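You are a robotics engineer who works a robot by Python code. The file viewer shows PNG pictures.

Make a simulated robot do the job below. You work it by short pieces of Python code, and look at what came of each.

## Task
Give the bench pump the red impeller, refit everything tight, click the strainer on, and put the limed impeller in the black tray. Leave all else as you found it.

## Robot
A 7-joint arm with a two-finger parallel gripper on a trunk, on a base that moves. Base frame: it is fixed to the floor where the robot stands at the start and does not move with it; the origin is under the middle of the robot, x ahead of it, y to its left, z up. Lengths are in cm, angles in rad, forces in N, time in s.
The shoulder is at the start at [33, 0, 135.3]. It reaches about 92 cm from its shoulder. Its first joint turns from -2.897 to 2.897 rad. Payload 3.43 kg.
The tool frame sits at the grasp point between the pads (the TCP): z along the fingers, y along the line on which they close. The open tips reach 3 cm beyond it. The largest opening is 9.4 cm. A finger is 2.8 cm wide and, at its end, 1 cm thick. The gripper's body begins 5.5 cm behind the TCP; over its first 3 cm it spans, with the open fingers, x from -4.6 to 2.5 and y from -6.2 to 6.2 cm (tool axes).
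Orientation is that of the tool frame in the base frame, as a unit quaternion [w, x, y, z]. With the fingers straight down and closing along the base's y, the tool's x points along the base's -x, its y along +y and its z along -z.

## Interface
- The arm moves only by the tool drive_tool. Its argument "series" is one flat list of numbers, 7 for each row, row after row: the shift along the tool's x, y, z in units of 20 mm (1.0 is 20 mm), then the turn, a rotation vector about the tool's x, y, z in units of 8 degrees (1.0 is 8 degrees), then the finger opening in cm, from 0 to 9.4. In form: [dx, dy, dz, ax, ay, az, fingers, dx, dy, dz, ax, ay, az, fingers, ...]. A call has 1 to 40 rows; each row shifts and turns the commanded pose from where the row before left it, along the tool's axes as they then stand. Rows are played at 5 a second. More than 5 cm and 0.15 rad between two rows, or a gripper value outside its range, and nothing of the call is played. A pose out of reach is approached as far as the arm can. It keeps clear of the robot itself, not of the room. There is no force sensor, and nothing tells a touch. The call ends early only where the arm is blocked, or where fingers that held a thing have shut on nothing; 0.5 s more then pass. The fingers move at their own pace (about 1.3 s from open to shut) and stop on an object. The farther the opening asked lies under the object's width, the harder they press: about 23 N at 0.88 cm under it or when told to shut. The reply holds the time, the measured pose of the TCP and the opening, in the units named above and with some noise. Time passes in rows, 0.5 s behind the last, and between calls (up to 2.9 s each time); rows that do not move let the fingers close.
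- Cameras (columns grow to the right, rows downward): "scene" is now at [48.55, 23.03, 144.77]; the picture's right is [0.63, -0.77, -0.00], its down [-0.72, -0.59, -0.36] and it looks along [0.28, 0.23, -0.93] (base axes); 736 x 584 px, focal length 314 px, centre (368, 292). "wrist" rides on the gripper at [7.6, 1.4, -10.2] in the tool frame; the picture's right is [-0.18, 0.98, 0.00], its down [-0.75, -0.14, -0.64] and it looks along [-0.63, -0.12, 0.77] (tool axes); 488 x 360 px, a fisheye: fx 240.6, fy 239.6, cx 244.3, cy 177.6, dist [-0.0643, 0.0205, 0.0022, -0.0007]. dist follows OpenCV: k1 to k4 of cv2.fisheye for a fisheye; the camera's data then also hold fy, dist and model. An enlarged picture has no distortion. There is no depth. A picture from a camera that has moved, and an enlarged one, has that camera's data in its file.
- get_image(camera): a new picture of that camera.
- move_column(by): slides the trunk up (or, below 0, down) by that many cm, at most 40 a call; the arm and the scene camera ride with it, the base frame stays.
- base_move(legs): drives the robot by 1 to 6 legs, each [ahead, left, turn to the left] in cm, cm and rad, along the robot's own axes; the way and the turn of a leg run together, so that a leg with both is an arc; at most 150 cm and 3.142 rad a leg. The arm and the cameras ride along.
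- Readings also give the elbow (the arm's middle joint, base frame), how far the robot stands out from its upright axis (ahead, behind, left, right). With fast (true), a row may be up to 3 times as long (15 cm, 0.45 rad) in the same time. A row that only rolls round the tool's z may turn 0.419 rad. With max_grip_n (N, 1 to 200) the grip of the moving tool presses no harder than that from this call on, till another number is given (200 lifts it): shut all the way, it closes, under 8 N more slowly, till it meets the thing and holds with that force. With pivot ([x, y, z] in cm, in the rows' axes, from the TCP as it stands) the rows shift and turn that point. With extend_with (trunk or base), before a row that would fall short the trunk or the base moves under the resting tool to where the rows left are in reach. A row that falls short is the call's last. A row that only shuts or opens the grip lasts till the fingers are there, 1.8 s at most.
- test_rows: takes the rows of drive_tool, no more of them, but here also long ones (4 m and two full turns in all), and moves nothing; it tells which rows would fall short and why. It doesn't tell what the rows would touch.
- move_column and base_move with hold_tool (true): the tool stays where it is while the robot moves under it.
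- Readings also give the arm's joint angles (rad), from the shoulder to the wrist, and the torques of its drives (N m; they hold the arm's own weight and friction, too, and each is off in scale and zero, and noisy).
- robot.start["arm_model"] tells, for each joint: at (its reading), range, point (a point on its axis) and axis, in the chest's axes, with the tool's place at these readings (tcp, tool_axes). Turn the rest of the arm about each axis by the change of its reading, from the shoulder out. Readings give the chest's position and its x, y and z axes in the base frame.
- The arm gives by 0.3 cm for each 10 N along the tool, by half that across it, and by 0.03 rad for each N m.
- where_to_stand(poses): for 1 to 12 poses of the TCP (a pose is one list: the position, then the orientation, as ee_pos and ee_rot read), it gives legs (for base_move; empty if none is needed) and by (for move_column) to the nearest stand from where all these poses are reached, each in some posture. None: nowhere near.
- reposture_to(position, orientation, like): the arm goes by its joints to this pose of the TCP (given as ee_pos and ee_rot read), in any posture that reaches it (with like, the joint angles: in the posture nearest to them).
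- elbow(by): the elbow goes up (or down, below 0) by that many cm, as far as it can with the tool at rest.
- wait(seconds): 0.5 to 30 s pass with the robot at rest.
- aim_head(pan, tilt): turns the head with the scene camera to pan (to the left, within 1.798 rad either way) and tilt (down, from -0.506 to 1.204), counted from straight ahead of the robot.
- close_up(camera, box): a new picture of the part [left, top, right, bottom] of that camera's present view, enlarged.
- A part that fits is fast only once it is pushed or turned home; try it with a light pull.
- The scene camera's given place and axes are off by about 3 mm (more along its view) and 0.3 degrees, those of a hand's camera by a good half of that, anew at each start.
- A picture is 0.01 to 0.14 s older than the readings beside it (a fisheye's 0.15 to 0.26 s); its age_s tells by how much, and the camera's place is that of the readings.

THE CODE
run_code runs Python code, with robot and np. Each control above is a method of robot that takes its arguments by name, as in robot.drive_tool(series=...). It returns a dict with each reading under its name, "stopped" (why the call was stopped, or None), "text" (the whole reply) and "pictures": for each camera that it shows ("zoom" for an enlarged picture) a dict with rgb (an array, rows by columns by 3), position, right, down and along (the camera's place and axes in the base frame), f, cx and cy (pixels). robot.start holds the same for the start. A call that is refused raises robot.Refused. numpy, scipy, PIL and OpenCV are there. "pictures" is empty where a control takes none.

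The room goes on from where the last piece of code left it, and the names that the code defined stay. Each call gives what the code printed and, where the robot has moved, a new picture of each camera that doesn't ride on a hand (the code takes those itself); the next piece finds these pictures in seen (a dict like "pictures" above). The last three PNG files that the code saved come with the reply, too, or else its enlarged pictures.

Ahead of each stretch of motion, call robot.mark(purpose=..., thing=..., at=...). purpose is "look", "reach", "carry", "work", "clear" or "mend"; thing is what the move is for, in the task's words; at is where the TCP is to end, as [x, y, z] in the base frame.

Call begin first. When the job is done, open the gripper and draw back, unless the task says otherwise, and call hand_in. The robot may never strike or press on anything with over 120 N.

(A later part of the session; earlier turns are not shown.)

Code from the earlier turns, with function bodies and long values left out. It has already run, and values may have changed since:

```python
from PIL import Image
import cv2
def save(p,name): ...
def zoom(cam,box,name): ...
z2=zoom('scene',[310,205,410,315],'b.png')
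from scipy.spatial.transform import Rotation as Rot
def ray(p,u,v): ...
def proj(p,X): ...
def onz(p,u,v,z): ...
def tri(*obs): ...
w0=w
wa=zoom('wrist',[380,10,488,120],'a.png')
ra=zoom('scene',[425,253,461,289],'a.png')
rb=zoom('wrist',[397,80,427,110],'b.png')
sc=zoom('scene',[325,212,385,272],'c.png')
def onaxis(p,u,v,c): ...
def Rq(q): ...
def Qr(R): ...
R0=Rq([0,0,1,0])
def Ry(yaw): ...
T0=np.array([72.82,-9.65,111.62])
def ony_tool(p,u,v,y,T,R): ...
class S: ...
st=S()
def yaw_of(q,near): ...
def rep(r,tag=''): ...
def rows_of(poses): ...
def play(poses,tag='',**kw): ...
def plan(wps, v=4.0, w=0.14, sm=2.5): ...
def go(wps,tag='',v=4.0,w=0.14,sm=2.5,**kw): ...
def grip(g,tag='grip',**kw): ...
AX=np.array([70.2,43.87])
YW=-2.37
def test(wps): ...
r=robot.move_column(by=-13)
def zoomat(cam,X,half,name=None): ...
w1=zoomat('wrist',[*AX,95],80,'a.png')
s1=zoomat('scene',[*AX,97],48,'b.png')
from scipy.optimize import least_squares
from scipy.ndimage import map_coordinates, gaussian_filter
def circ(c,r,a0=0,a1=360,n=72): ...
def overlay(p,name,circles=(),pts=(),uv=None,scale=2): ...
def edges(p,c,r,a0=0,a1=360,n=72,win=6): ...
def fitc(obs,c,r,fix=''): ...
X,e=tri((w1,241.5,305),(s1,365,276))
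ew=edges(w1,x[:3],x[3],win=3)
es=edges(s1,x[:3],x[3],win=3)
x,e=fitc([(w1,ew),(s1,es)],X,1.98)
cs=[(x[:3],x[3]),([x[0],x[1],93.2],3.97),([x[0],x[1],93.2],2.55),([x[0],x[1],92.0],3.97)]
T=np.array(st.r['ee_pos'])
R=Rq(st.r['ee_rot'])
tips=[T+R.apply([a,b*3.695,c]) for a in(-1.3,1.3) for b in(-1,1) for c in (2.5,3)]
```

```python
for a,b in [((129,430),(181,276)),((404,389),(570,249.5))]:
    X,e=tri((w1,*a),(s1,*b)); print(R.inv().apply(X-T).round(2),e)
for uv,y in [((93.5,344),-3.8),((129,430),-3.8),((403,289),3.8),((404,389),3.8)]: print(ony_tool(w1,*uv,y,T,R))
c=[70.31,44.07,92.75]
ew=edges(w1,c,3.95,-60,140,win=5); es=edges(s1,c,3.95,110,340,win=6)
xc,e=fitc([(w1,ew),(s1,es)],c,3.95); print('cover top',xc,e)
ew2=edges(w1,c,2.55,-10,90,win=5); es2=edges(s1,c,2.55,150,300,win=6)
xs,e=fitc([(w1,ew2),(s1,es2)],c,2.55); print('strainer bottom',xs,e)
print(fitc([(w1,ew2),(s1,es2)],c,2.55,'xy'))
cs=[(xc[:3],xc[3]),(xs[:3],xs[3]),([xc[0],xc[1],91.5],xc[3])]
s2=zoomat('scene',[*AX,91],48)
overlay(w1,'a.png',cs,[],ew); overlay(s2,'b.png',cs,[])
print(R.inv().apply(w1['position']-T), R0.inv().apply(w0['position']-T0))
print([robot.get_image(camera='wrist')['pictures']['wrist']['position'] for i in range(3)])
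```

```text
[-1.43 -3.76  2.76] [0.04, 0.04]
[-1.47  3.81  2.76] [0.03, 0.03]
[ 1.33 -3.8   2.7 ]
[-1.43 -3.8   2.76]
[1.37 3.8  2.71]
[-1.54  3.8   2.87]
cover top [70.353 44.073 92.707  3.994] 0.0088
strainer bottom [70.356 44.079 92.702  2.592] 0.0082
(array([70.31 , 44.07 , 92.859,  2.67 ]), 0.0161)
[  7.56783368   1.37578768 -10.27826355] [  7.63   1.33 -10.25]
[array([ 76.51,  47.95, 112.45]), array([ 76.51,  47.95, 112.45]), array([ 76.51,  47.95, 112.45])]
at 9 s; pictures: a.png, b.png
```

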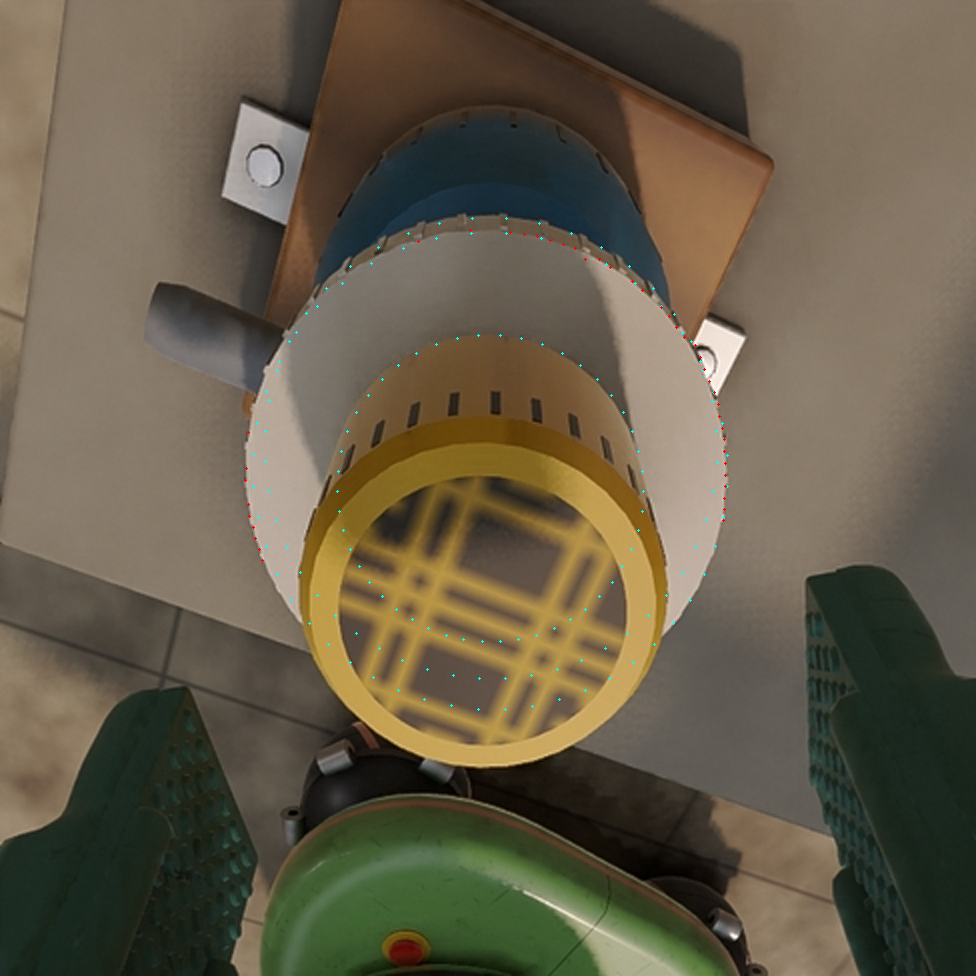

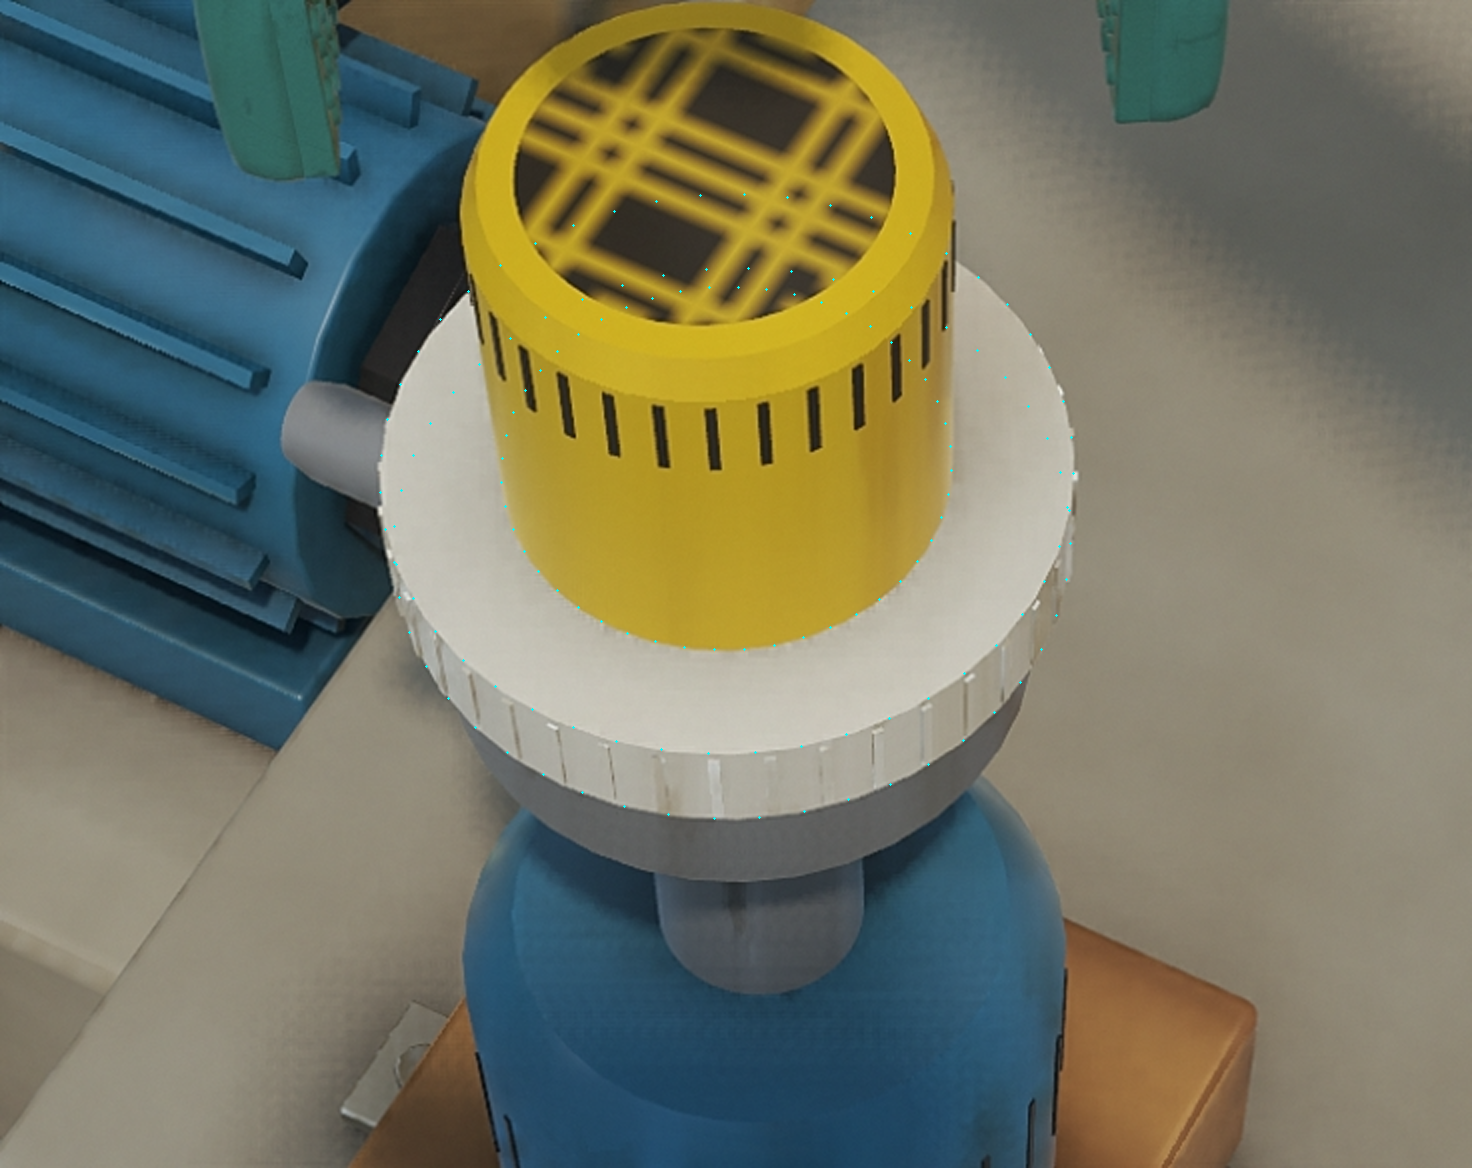

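```python
st.p=np.array([70.14,43.64,102.2])
AX=np.array([70.35,44.09])
robot.mark(purpose='reach',thing='strainer',at=[*AX,96.3])
r=go([([*AX,100.0],None,7.0,2.0),([*AX,96.3],None,6.4,2.0)],'down',sm=2)
wA=zoomat('wrist',[*AX,95.5],90); sA=zoomat('scene',[*AX,95],48)
r=grip(0)
wB=zoomat('wrist',[*AX,95.5],90,'a.png'); sB=zoomat('scene',[*AX,95],48,'b.png')
def fit2(ps,c,r,wins=(7,3),arcs=None,fix=''):
    x=np.r_[c,r]
    for win in wins:
        obs=[(p,edges(p,x[:3],x[3],*(arcs[i] if arcs else (0,360)),win=win)) for i,p in enumerate(ps)]
        x,e=fitc(obs,x[:3],x[3],fix)
    return x,e
CAMT=np.array([7.6,1.36,-10.25])
Rc=np.stack([R0.inv().apply(w0[k]) for k in ('right','down','along')],1)
def toolpose(p):
    Rm=Rot.from_matrix(np.stack([p[k] for k in ('right','down','along')],1)@Rc.T); return np.array(p['position'])-Rm.apply(CAMT),Rm
def intool(p,X):
    T,Rm=toolpose(p); return Rm.inv().apply(np.array(X)-T).round(3)
for a,b in((wA,sA),(wB,sB)):
    x,e=fit2([a,b],[*AX,97.2],2.0); print(x,e,toolpose(a)[0].round(2),intool(a,x[:3]))
```

```text
down t 10.6 stop None | cmd [70.35 44.09 96.3 ] -2.37 | err [-0.02  0.03 -0.13] 0.004 tilt [-0.0003 -0.0045] gap 6.5 
    q [-0.208, 1.571, -1.63, 1.229, -1.552, 1.518, 0.66] tq [-1.52, 20.92, 9.4, -0.13, 0.77, 0.13, 0.18]
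grip t 11.9 stop None | cmd [70.35 44.09 96.3 ] -2.37 | err [-0.02  0.06 -0.14] 0.004 tilt [-0.0011 -0.0026] gap 5.09 
    q [-0.208, 1.571, -1.63, 1.229, -1.552, 1.517, 0.66] tq [-1.63, 20.45, 8.99, 0.41, 1.01, 0.74, 0.29]
[70.401 44.128 97.042  2.002] 0.0118 [70.4  44.15 96.18] [-0.018  0.022 -0.862]
[70.331 44.151 97.099  2.032] 0.0062 [70.39 44.18 96.17] [-0.067 -0.021 -0.925]
at 12 s; pictures: scene, a.png, b.png
```

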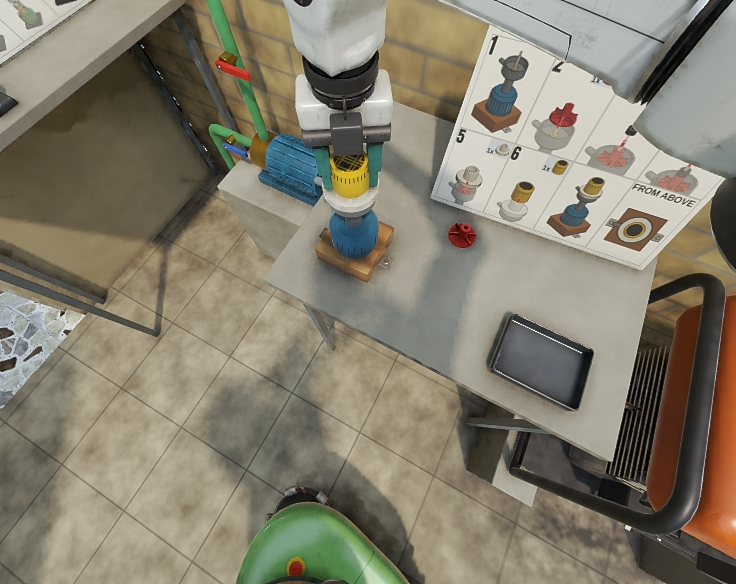

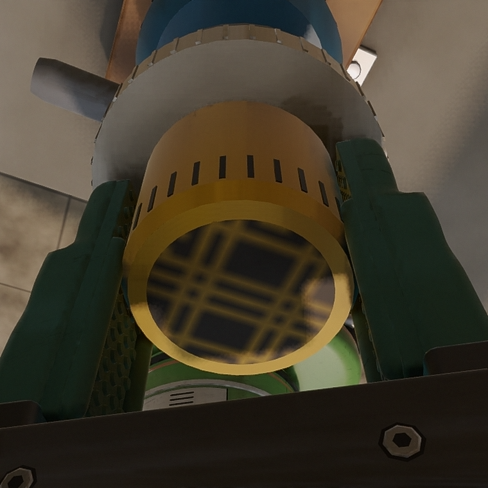

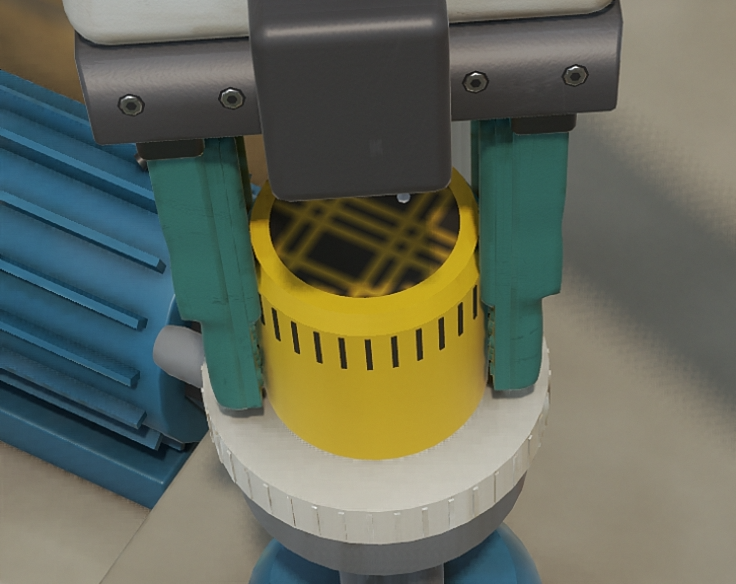

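```python
robot.mark(purpose='work',thing='strainer',at=[*AX,102.0])
r=go([([*AX,97.9],None,None,0.4),([*AX,102.0],None,None,1.4)],'pull',sm=1.5)
wC=zoomat('wrist',[*AX,99],100,'a.png'); sC=zoomat('scene',[*AX,97],55,'b.png')
```

```text
pull t 14.2 stop None | cmd [ 70.35  44.09 102.  ] -2.37 | err [-0.12  0.11 -0.12] 0.004 tilt [-0.0029 -0.0034] gap 5.08 
    q [-0.206, 1.649, -1.583, 1.225, -1.492, 1.588, 0.656] tq [-1.36, 21.59, 9.58, -0.35, 0.75, 0.16, 0.26]
at 14 s; pictures: scene, a.png, b.png
```

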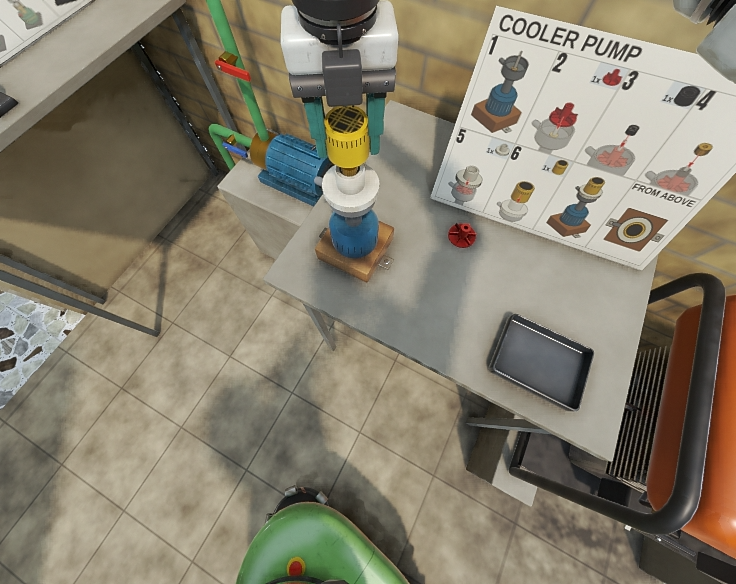

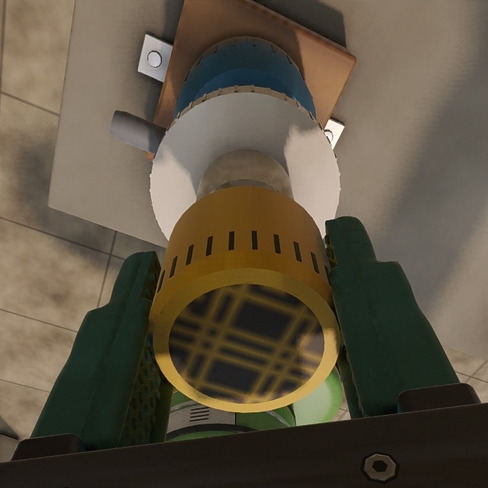

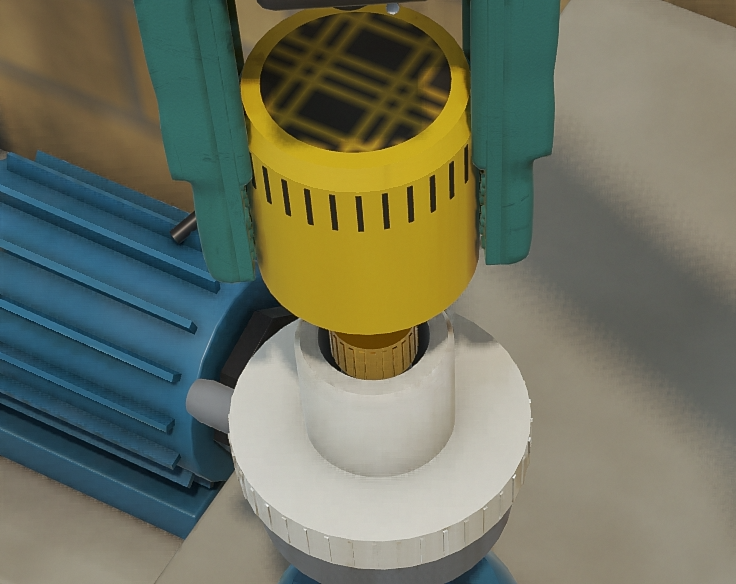

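```python
x,e=fit2([wC,sC],[*AX,102.8],2.0); print(x,e,toolpose(wC)[0].round(2),intool(wC,x[:3]))
wr=zoomat('wrist',[85.4,29.5,76],24,'a.png'); sr=zoomat('scene',[85.4,29.5,76],20,'b.png')
x,e=fit2([wr,sr],[85.5,29.6,77.7],0.9,wins=(14,5,3)); print('hub top',x,e)
x2,e=fit2([wr,sr,ra,rb],x[:3],0.9,wins=(10,5,3)); print('hub top 4',x2,e)
overlay(wr,'a.png',[(x[:3],x[3]),([x[0],x[1],74.8],2.7)]);overlay(sr,'b.png',[(x[:3],x[3]),([x[0],x[1],74.8],2.7)])
```

```text
[ 70.363  44.044 102.874   2.016] 0.009 [ 70.4   44.05 101.91] [-0.038 -0.022 -0.96 ]
hub top [85.623 29.547 77.399  0.895] 0.0039
hub top 4 [85.634 29.547 77.386  0.894] 0.0077
at 14 s; pictures: a.png, b.png
```

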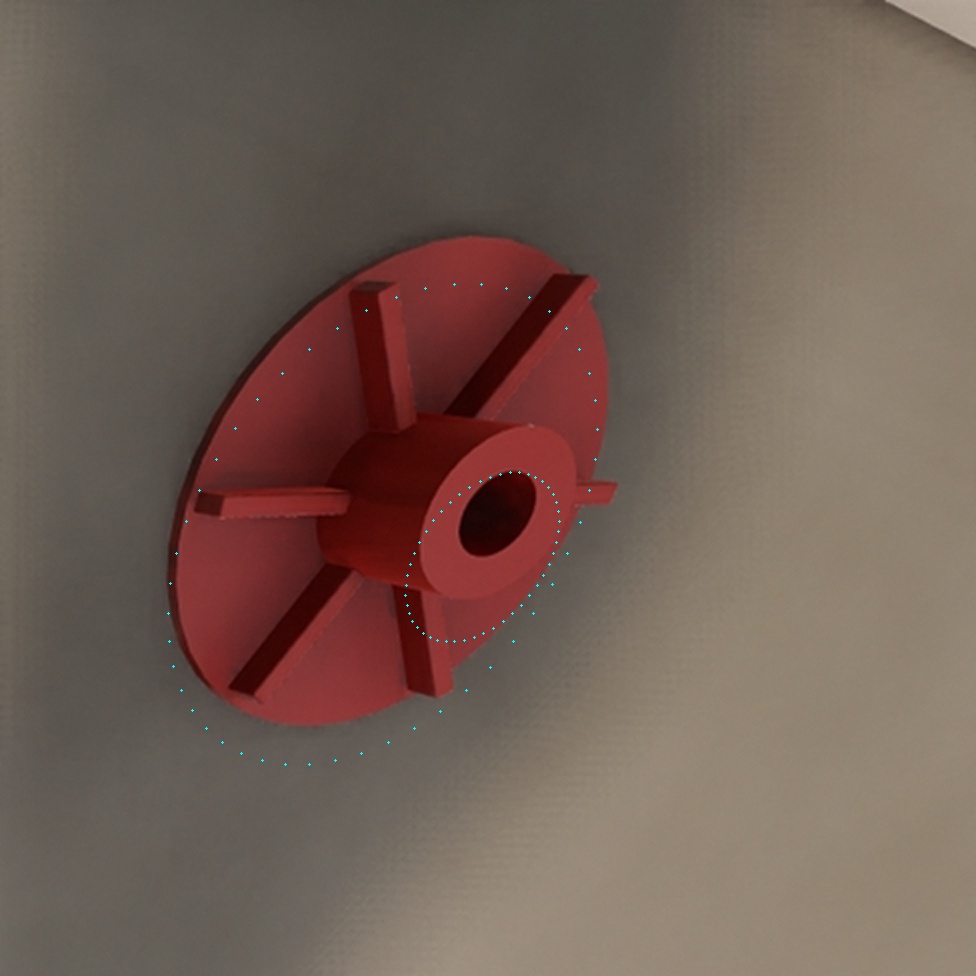

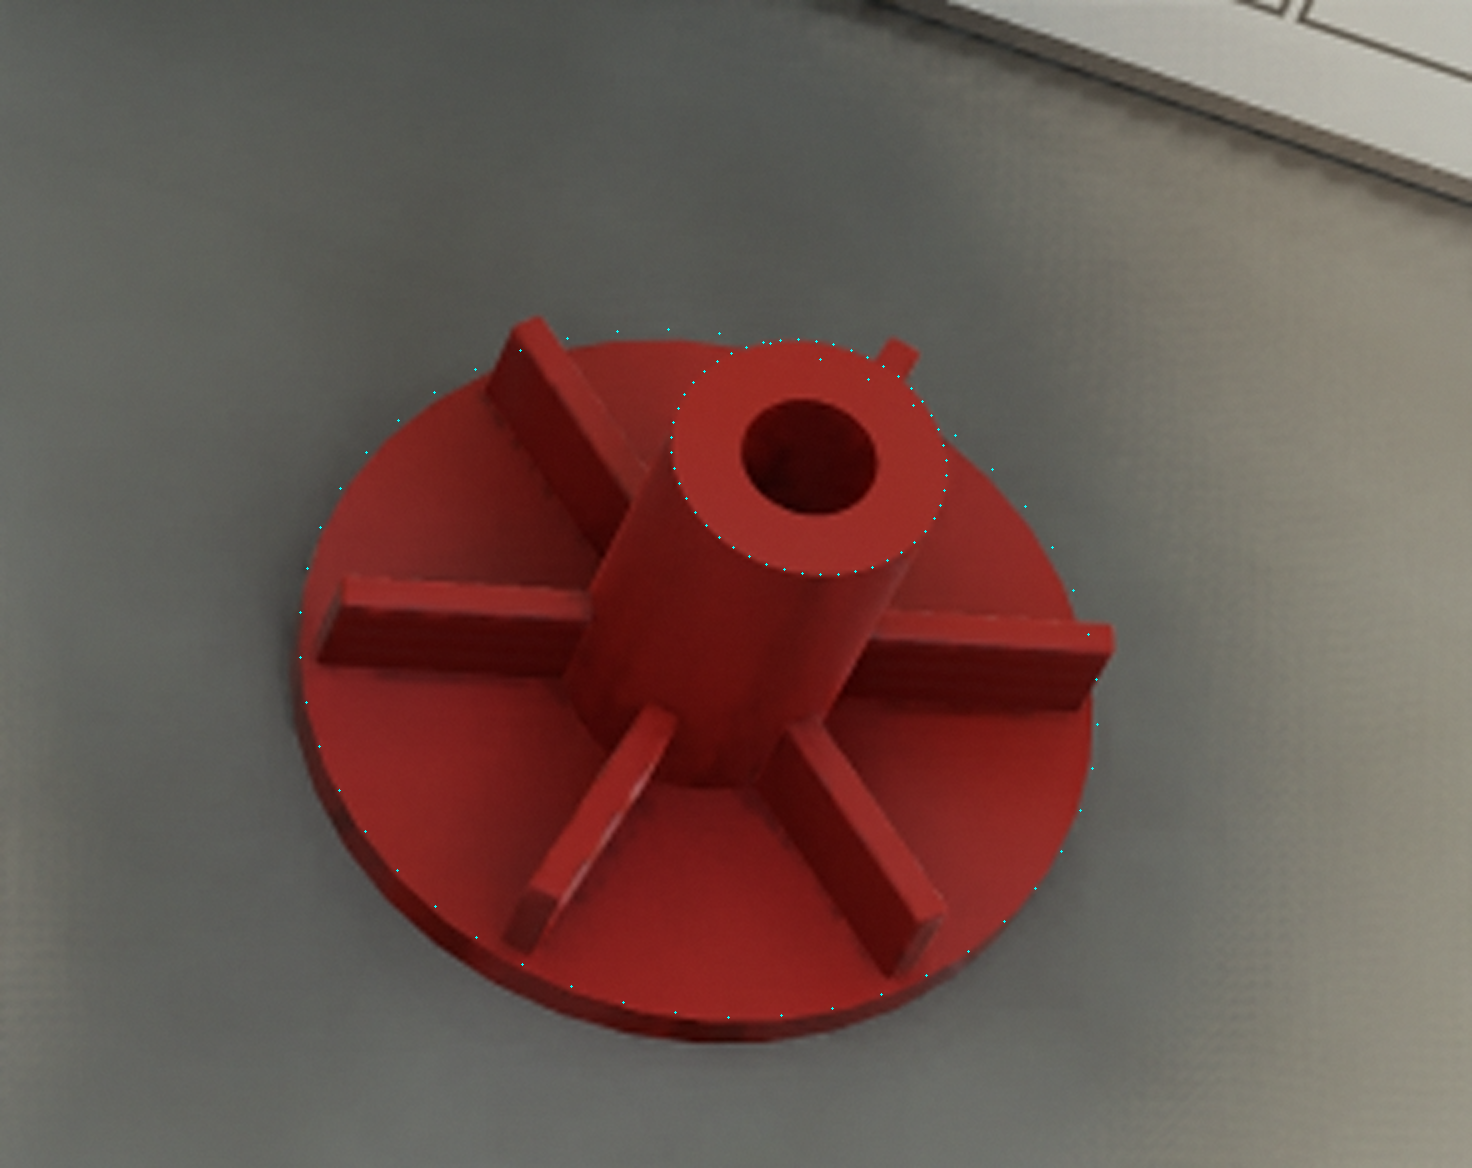

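```python
print(tri((wr,249,256.5),(sr,405,228)), tri((wr,249,256.5),(sr,405,228),(ra,416,211),(rb,282.5,300)))
def single(p,u,v,z,r,wins=(6,3),arc=(0,360)):
    x=np.r_[onz(p,u,v,z),r]
    for win in wins:
        uv=edges(p,x[:3],x[3],*arc,win=win); x,e=fitc([(p,uv)],x[:3],x[3],'z')
    return tuple(proj(p,x[:3])[0]),x,e
OBS=[]
def add(fid,cam,p,uv): OBS.append((fid,cam,{k:v for k,v in p.items() if k!='rgb'},uv))
for cam,p,uv in [('w',wr,(249,256.5)),('s',sr,(405,228)),('s',ra,(416,211)),('w',rb,(282.5,300))]:
    q,x,e=single(p,*uv,77.7,0.435); print(q,x,e); add('red',cam,p,q)
for cam,p in [('s',sc),('w',w1),('s',s1),('w',wA)]:
    uv=proj(p,[70.33,44.08,97.15])[0] if p is not sc else (361,178)
    q,x,e=single(p,*uv,97.15,2.0); print(q,x,e); add('str',cam,p,q)
for cam,p in [('w',wC),('s',sC)]:
    q,x,e=single(p,*proj(p,[70.36,44.04,102.87])[0],102.87,2.0); print(q,x,e); add('str2',cam,p,q)
add('bolt1','s',z2,(489,466));add('bolt1','w',wa,(276,320))
add('bolt2','s',z2,(231,339));add('bolt2','w',w1,(132,83));add('bolt2','w',wC,(154.5,59))
add('wood','s',z2,(522,329));add('wood','w',wa,(298,363));add('wood','w',w1,(386,82));add('wood','w',wC,(355.5,58.5))
add('tipL','w',w1,(129,430));add('tipL','s',s1,(181,276));add('tipR','w',w1,(404,389));add('tipR','s',s1,(570,249.5))
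def corr(p,d):
    M=np.stack([p['right'],p['down'],p['along']],1); q=dict(p); q['position']=np.array(p['position'])+M@d[:3]
    M=M@Rot.from_rotvec(d[3:]).as_matrix(); q['right'],q['down'],q['along']=M.T; return q
def bundle():
    ids=sorted({o[0] for o in OBS}); X0=np.array([tri(*[(o[2],*o[3]) for o in OBS if o[0]==i])[0] for i in ids])
    sig=np.r_[.2,.2,.35,[.0035]*3,.11,.11,.2,[.002]*3]
    def f(y):
        X=y[12:].reshape(-1,3);res=list(y[:12]/sig)
        for fid,cam,p,uv in OBS:
            q=corr(p,y[:6] if cam=='s' else y[6:12]); o,d=ray(q,*uv); v=X[ids.index(fid)]-o
            s=np.hypot(0.02,0.0005*np.linalg.norm(v))*(2.5 if fid[:4] in('bolt','wood') else 1)
            res+=list((v-d*(v@d))/s)
        return np.array(res)
    s=least_squares(f,np.r_[np.zeros(12),X0.ravel()],loss='soft_l1'); cov=np.linalg.inv(s.jac.T@s.jac); sd=np.sqrt(np.diag(cov))
    print('scene',s.x[:6].round(4),sd[:6].round(4));print('wrist',s.x[6:12].round(4),sd[6:12].round(4))
    for i,k in enumerate(ids): print(k,s.x[12+3*i:15+3*i].round(2),sd[12+3*i:15+3*i].round(2))
    print('res',np.linalg.norm(s.fun[12:].reshape(-1,3),axis=1).round(1)); return s.x[:6],s.x[6:12]
DS,DW=bundle()
q,x,e=single(sr,405,228,77.7,0.9)
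print('disc bottom',onaxis(sr,360,520.5,x[:2]+2.68*(onz(sr,360,520.5,74.8)[:2]-x[:2])/np.linalg.norm(onz(sr,360,520.5,74.8)[:2]-x[:2])))
xd=np.r_[x[:2],75.05,2.66]
for win in (6,3): xd,e=fitc([(sr,edges(sr,xd[:3],xd[3],win=win))],xd[:3],xd[3],'xy')
print('disc top',xd,e)
```

```text
(array([86.09, 29.58, 76.87]), [0.07, 0.07]) (array([85.78, 29.68, 77.35]), [0.26, 0.16, 0.18, 0.24])
(np.float64(248.19822997840436), np.float64(256.755842115997)) [85.918 29.981 77.7    0.437] 0.0007
(np.float64(403.8358692554614), np.float64(227.80651049439257)) [85.402 29.511 77.7    0.438] 0.0016
(np.float64(415.7434096090394), np.float64(211.21129484338013)) [85.513 29.483 77.7    0.438] 0.0021
(np.float64(281.78147298100225), np.float64(300.240736625572)) [85.554 29.637 77.7    0.438] 0.001
(np.float64(360.95585067708856), np.float64(178.0641356531329)) [70.344 44.022 97.15   1.992] 0.0031
(np.float64(240.92257154003306), np.float64(310.3211759617873)) [70.264 44.108 97.15   2.026] 0.003
(np.float64(363.99770070172417), np.float64(274.8357313793806)) [70.349 44.071 97.15   1.992] 0.0032
(np.float64(239.81216310673727), np.float64(295.28874534023026)) [70.449 44.218 97.15   2.003] 0.0028
(np.float64(246.0569419973157), np.float64(349.81728992900133)) [ 70.361  44.041 102.87    2.022] 0.0011
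(np.float64(355.0290462818795), np.float64(80.19755599166217)) [ 70.34   44.037 102.87    1.989] 0.0029
scene [-0.0698  0.1723 -0.0409  0.0034 -0.0019 -0.0012] [0.1281 0.2095 0.1786 0.0026 0.0015 0.0031]
wrist [-0.0372  0.0137 -0.0056  0.     -0.0057 -0.0001] [0.097  0.0959 0.1397 0.0018 0.0027 0.0018]
bolt1 [71.69 37.72 74.36] [0.11 0.17 0.33]
bolt2 [68.93 50.88 74.8 ] [0.1  0.13 0.36]
red [85.89 29.78 77.  ] [0.04 0.05 0.22]
str [70.27 44.23 97.09] [0.08 0.07 0.16]
str2 [ 70.27  44.13 102.87] [0.08 0.08 0.15]
tipL [66.36 45.41 99.43] [0.09 0.08 0.16]
tipR [71.65 39.97 99.45] [0.07 0.07 0.16]
wood [76.63 40.05 77.73] [0.07 0.07 0.25]
res [0.6 0.6 0.5 0.3 0.3 5.4 0.7 2.5 1.  1.8 0.5 0.5 0.6 1.  0.6 1.  0.6 0.5
 0.5 0.6 0.9 0.5 0.7]
disc bottom (array([83.3 , 27.85, 74.79]), 0.01337)
disc top [85.403 29.509 75.035  2.666] 0.0055
at 14 s; pictures: none, as the robot has not moved
```

```python
P_STR=np.array([66.5,21.0])
robot.mark(purpose='carry',thing='strainer',at=[*P_STR,78.2])
r=go([([68,29,100.5],None,None),([*P_STR,88],None,None),([*P_STR,80],None,None,3.0)],'carry')
print(r['chest position'],r['trunk travel left (down, up)'])
wD=zoomat('wrist',[*P_STR,78],100); sD=zoomat('scene',[*P_STR,78],40,'b.png')
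wr2=zoomat('wrist',[85.6,29.5,76],40,'a.png')
save(robot.get_image(camera='wrist')['pictures']['wrist'],'c.png')
print(toolpose(wD)[0],sD['position'],sC['position'],sB['position'],sA['position'],s1['position'])
```

```text
carry t 17.3 stop None | cmd [66.5 21.  80. ] -2.37 | err [-0.04  0.22 -0.13] 0.004 tilt [-0.0011 -0.0026] gap 5.08 
    q [0.387, 1.367, -1.906, 1.834, -1.864, 1.312, 0.745] tq [-1.76, 15.84, 9.53, 1.99, 0.89, 0.25, 0.22]
[33.14, 0.01, 118.62] [-38.3, 22.7]
Traceback (most recent call last):
  File "code16", line 7, in <module>
    wr2=zoomat('wrist',[85.6,29.5,76],40,'a.png')
  File "code9", line 11, in zoomat
    q=robot.close_up(camera=cam,box=[int(round(b)) for b in box])['pictures']['zoom']
      ~~~~~~~~~~~~~~^^^^^^^^^^^^^^^^^^^^^^^^^^^^^^^^^^^^^^^^^^^^^
Refused: -108 is not a number from 0 to 360
at 17 s; pictures: scene, b.png
```

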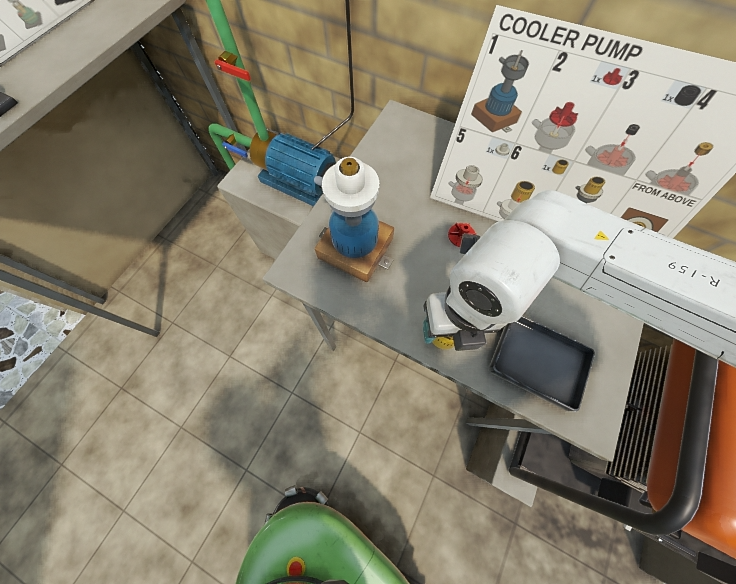

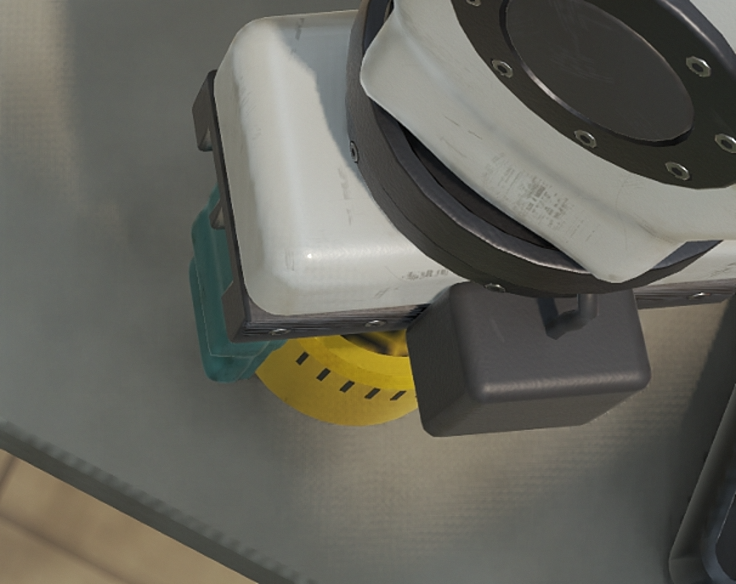

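```python
wf=robot.get_image(camera='wrist')['pictures']['wrist']; sf=robot.get_image(camera='scene')['pictures']['scene']
print(toolpose(wD)[0],sD['position'],sC['position'],sB['position'],sA['position'],s1['position'])
pts=[]
for z in (74,75):
    for uv in [(264,279),(330,313),(400,350),(500,402),(609,459)]: pts.append(onz(sf,*uv,z))
overlay(wf,'a.png',[],pts)
sN=zoomat('scene',[*AX,94],32,'b.png')
se=zoom('scene',[255,240,375,335],'c.png')
```

```text
[66.40123113 21.14320457 79.85919603] [ 48.55  23.04 128.14] [ 48.55  23.06 128.24] [ 48.56  23.07 128.24] [ 48.55  23.05 128.24] [ 48.55  23.06 128.25]
at 17 s; pictures: a.png, b.png, c.png
```

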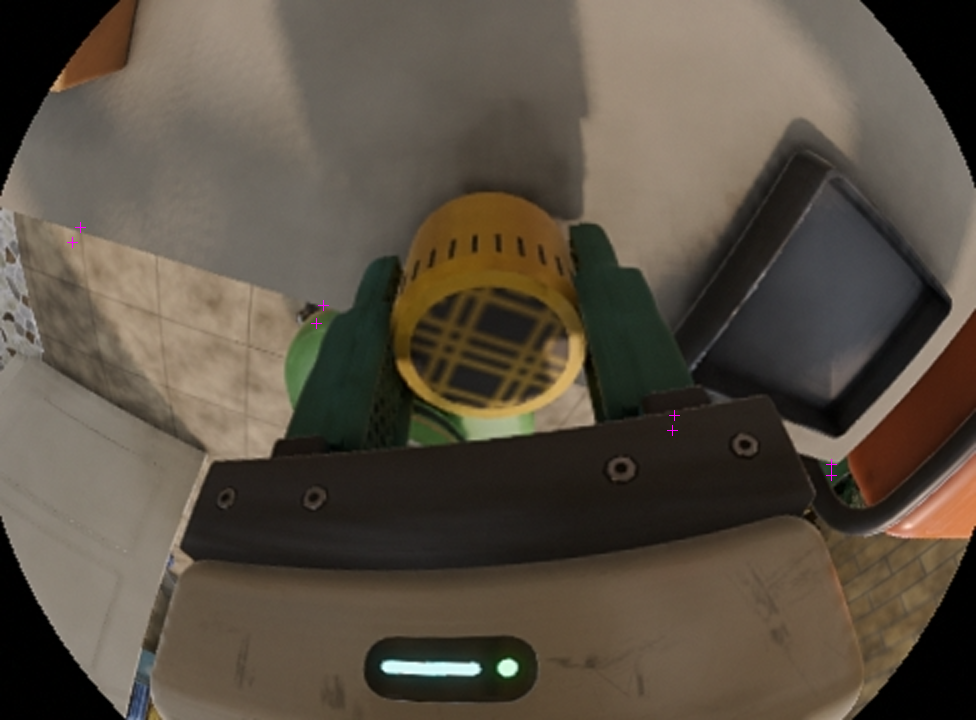

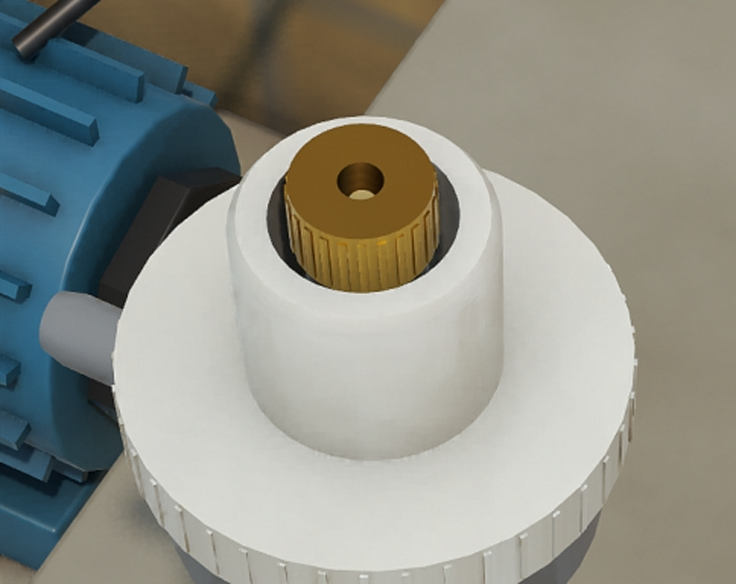

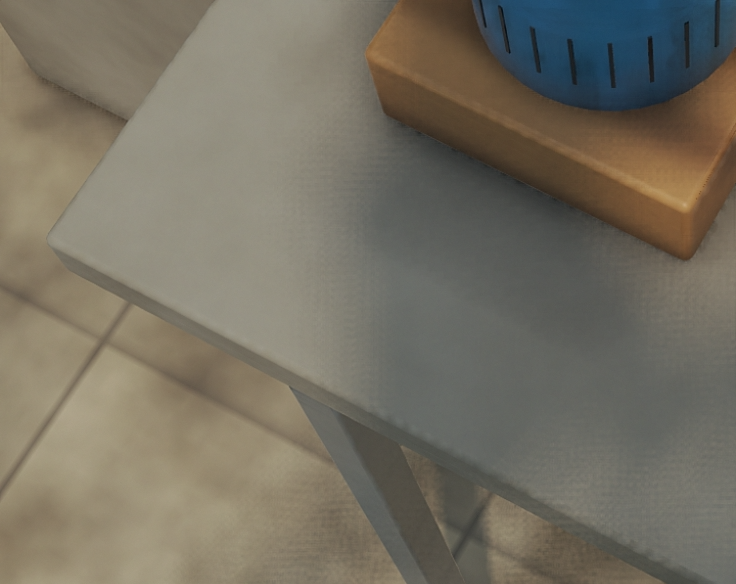

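```python
we=zoom('wrist',[40,10,90,60],'a.png')
print(tri((se,688,260),(wf,63,33.7)))
for z in (74,74.5,75):
    a=onz(se,50,244,z);b=onz(se,380,411,z);n=np.array([-(b-a)[1],(b-a)[0]]);n/=np.linalg.norm(n)
    print(z,[round(float((onz(wf,*uv,z)-a)[:2]@n),2) for uv in [(40,115.5),(79,127.5),(125,142.5)]])
print('neck top',onaxis(sN,363,203,AX),'nut top',onaxis(sN,360,180,AX),'cover top',onaxis(sN,374,358,AX))
for nm,z,rr,arc in [('neck in',95.7,1.45,(130,320)),('nut top',96.2,1.1,(0,360)),('nut bore',96.2,.34,(0,360)),('cover',92.7,4,(90,360)),('neck base',92.7,2.0,(150,300))]:
    x=np.r_[70.34,44.05,z,rr]
    for win in (8,3): x,e=fitc([(sN,edges(sN,x[:3],x[3],*arc,win=win))],x[:3],x[3],'x')
    print(nm,x,e)
```

```text
(array([66.13, 37.66, 74.37]), [0.03, 0.03])
74 [-0.16, -0.18, -0.28]
74.5 [0.34, 0.32, 0.22]
75 [0.84, 0.82, 0.72]
neck top (array([70.38, 44.06, 95.8 ]), 0.01433) nut top (array([70.36, 44.08, 96.24]), 0.01418) cover top (array([70.37, 44.07, 92.55]), 0.01538)
neck in [70.34  44.051 95.592  1.39 ] 0.0018
nut top [70.34  44.049 96.271  1.047] 0.0024
nut bore [70.34  44.052 96.269  0.334] 0.0012
cover [70.34  44.043 92.699  3.99 ] 0.004
neck base [70.34  44.045 92.696  1.996] 0.0023
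at 17 s; pictures: a.png
```

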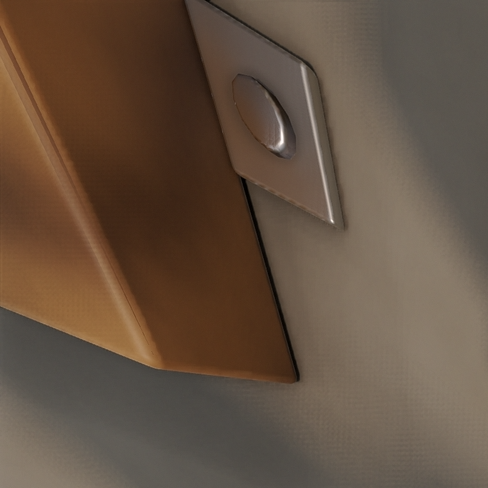

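```python
robot.mark(purpose='carry',thing='strainer',at=[*P_STR,77.7])
r=go([([*P_STR,77.7],None,None,0.8)],'set',sm=2)
wE=zoomat('wrist',[*P_STR,77],100,'a.png')
q,x,e=single(wE,*proj(wE,toolpose(wE)[0]+[0,0,1.0])[0],toolpose(wE)[0][2]+0.96,2.0); print(x,e,intool(wE,x[:3]),toolpose(wE)[0])
q,x,e=single(wD,*proj(wD,toolpose(wD)[0]+[0,0,1.0])[0],toolpose(wD)[0][2]+0.96,2.0); print(x,e,intool(wD,x[:3]))
robot.mark(purpose='clear',thing='strainer',at=[*P_STR,86])
r=grip(7.0)
wF=zoomat('wrist',[*P_STR,77],100,'b.png')
q,x,e=single(wF,*proj(wF,toolpose(wF)[0]+[0,0,1.0])[0],toolpose(wF)[0][2]+0.96,2.0); print(x,e,intool(wF,x[:3]),toolpose(wF)[0])
```

```text
set t 18.5 stop None | cmd [66.5 21.  77.7] -2.37 | err [-0.12 -0.01 -0.15] 0.004 tilt [-0.0029 -0.0034] gap 5.08 
    q [0.386, 1.335, -1.939, 1.803, -1.897, 1.283, 0.735] tq [-1.74, 16.01, 9.22, 2.26, 0.83, 0.25, 0.19]
[66.546 20.99  78.603  2.02 ] 0.0026 [-0.034 -0.021 -0.96 ] [66.58514214 20.99743088 77.64298688]
[66.362 21.137 80.819  2.021] 0.0014 [-0.034 -0.023 -0.96 ]
grip t 19.5 stop None | cmd [66.5 21.  77.7] -2.37 | err [-0.07  0.09 -0.16] 0.004 tilt [-0.0029 -0.0034] gap 6.98 
    q [0.386, 1.335, -1.937, 1.801, -1.895, 1.283, 0.733] tq [-1.75, 14.9, 8.97, 2.43, 0.79, 0.23, 0.24]
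[66.586 21.012 78.613  2.016] 0.0038 [-0.033 -0.037 -0.96 ] [66.6358741  21.00707918 77.65268128]
at 20 s; pictures: scene, a.png, b.png
```

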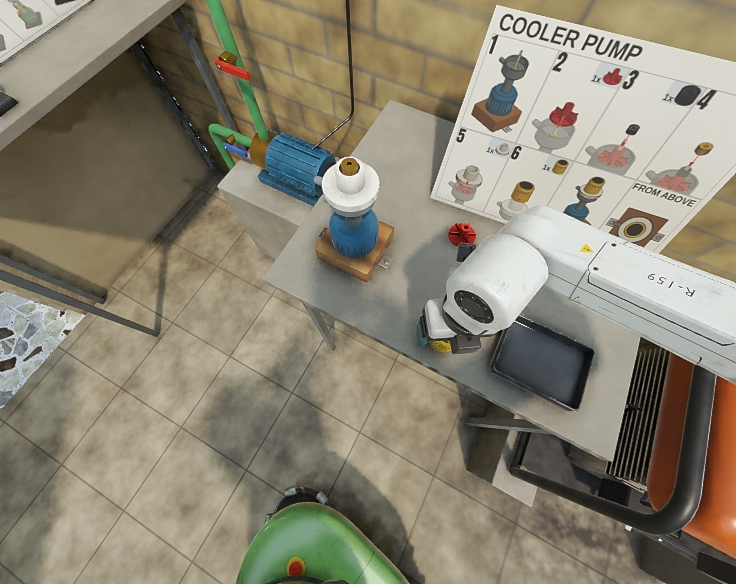

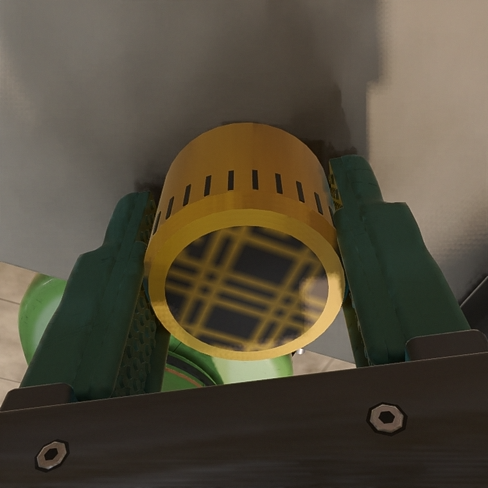

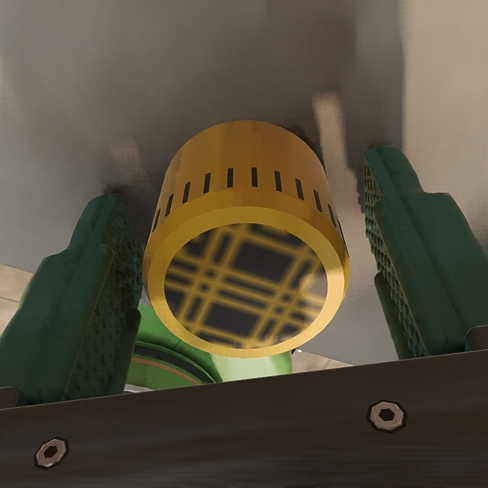

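```python
ZT=74.15
AX=np.array([70.33,44.07])
robot.mark(purpose='reach',thing='cover',at=[*AX,94.45])
r=go([([*P_STR,84],None,7.6,3.0),([67.5,27,100],-3.4,9.4),([*AX,102.5],-4.35,9.4),([*AX,97],-4.6,9.4,2.5)],'tocover')
wG=zoomat('wrist',[*AX,94],95,'a.png'); sG=zoomat('scene',[*AX,95],50,'b.png')
q,x,e=single(wG,*proj(wG,[*AX,96.27])[0],96.27,1.05,wins=(10,5,3)); print('nut',x,e,intool(wG,x[:3]),toolpose(wG)[0])
q,x,e=single(wG,*proj(wG,[*AX,92.7])[0],92.7,4,wins=(10,5,3)); print('cover',x,e,intool(wG,x[:3]))
```

```text
tocover t 24.3 stop None | cmd [70.33 44.07 97.  ] -4.6 | err [ 0.1   0.14 -0.11] 0.001 tilt [-0.0012 -0.0043] gap 9.17 
    q [-0.206, 1.55, -1.587, 1.227, -1.585, 1.552, 2.89] tq [-1.58, 21.73, 9.81, 0.61, 0.81, 0.24, 0.19]
nut [70.192 44.172 96.27   1.065] 0.0051 [-0.111  0.017  0.594] [70.22174349 44.06450823 96.86411687]
cover [70.183 44.137 92.7    4.038] 0.0039 [-0.085  0.028  4.164]
at 24 s; pictures: scene, a.png, b.png
```

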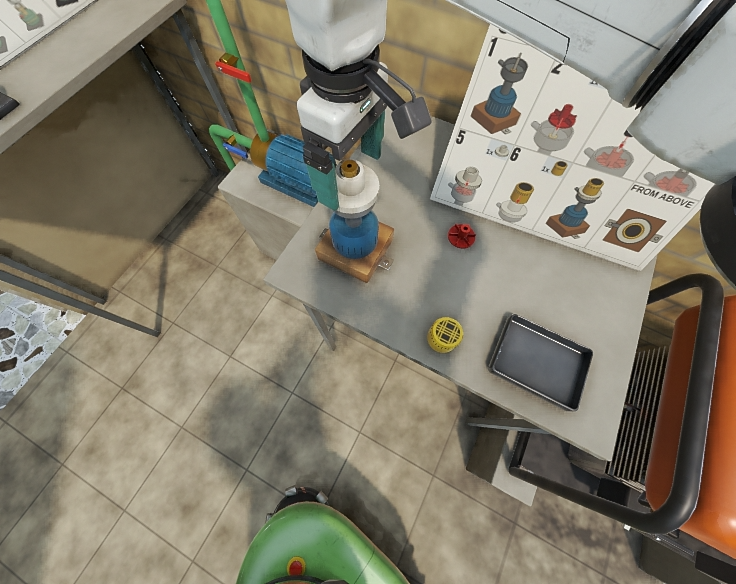

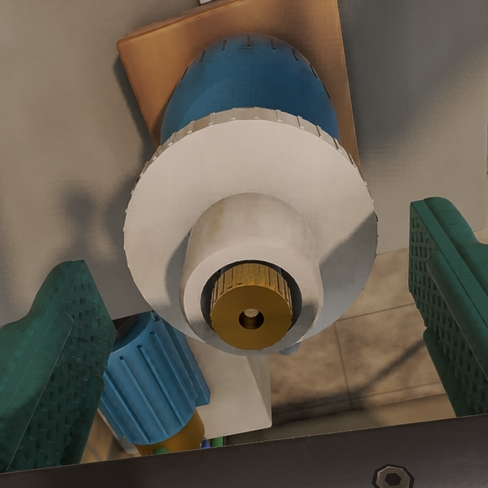

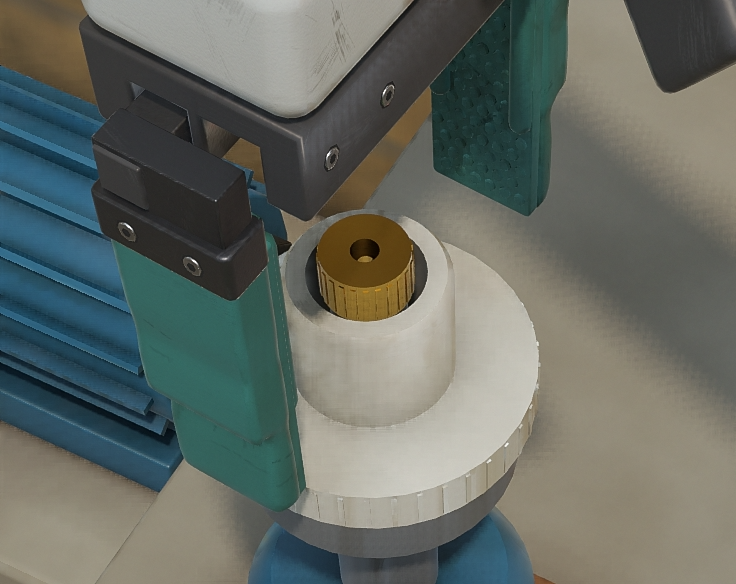

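```python
robot.mark(purpose='reach',thing='cover',at=[*AX,94.45])
r=go([([*AX,94.45],None,9.4,1.5)],'down',sm=1.2)
r=grip(0)
def coverz(name=None,z0=None):
    s=zoomat('scene',[*AX,94.5],36,name)
    out=[]
    x=np.r_[70.34,44.05,96.27,.334]
    for win in (8,3): x,e=fitc([(s,edges(s,x[:3],x[3],win=win))],x[:3],x[3],'x')
    print('  nut bore',x,e)
    best=None
    for z in np.arange(95.5,96.8,.1) if z0 is None else [z0]:
        x=np.r_[70.34,44.05,z,1.39]
        for win in (5,3): x,e=fitc([(s,edges(s,x[:3],x[3],110,340,win=win))],x[:3],x[3],'xr')
        if best is None or e<best[1]: best=(x,e)
    print('  neck in',*best); return s
sH=coverz('a.png')
robot.mark(purpose='work',thing='cover',at=[*AX,94.5])
r=go([([*AX,94.48],-4.0,None)],'turn',w=0.15,sm=1.5)
sI=coverz('b.png'); wI=zoomat('wrist',[*AX,94],110,'c.png')
```

```text
down t 25.3 stop None | cmd [70.33 44.07 94.45] -4.6 | err [-0.02  0.18 -0.07] 0.002 tilt [ 0.0002 -0.0028] gap 9.17 
    q [-0.208, 1.517, -1.609, 1.223, -1.607, 1.518, 2.889] tq [-1.73, 21.08, 9.26, 0.04, 0.78, 0.17, 0.2]
grip t 26.5 stop None | cmd [70.33 44.07 94.45] -4.6 | err [ 0.15  0.12 -0.07] 0.002 tilt [ 0.0002 -0.0028] gap 7.91 
    q [-0.208, 1.517, -1.609, 1.222, -1.607, 1.518, 2.889] tq [-1.92, 20.1, 8.81, 1.11, 1.05, 0.66, 0.3]
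  nut bore [70.34  44.11  96.213  0.265] 0.0173
  neck in [70.34  44.048 95.603  1.39 ] 0.0027
turn t 28.0 stop None | cmd [70.33 44.07 94.48] -4.0 | err [ 0.14  0.12 -0.07] -0.004 tilt [ 0.001  -0.0027] gap 7.91 
    q [-0.209, 1.524, -1.618, 1.22, -1.599, 1.511, 2.293] tq [-1.91, 20.17, 8.08, 0.05, 0.6, 0.07, 0.22]
  nut bore [70.34  44.054 96.284  0.225] 0.0058
  neck in [70.34  44.112 95.997  1.39 ] 0.0086
at 28 s; pictures: scene, a.png, b.png, c.png
```

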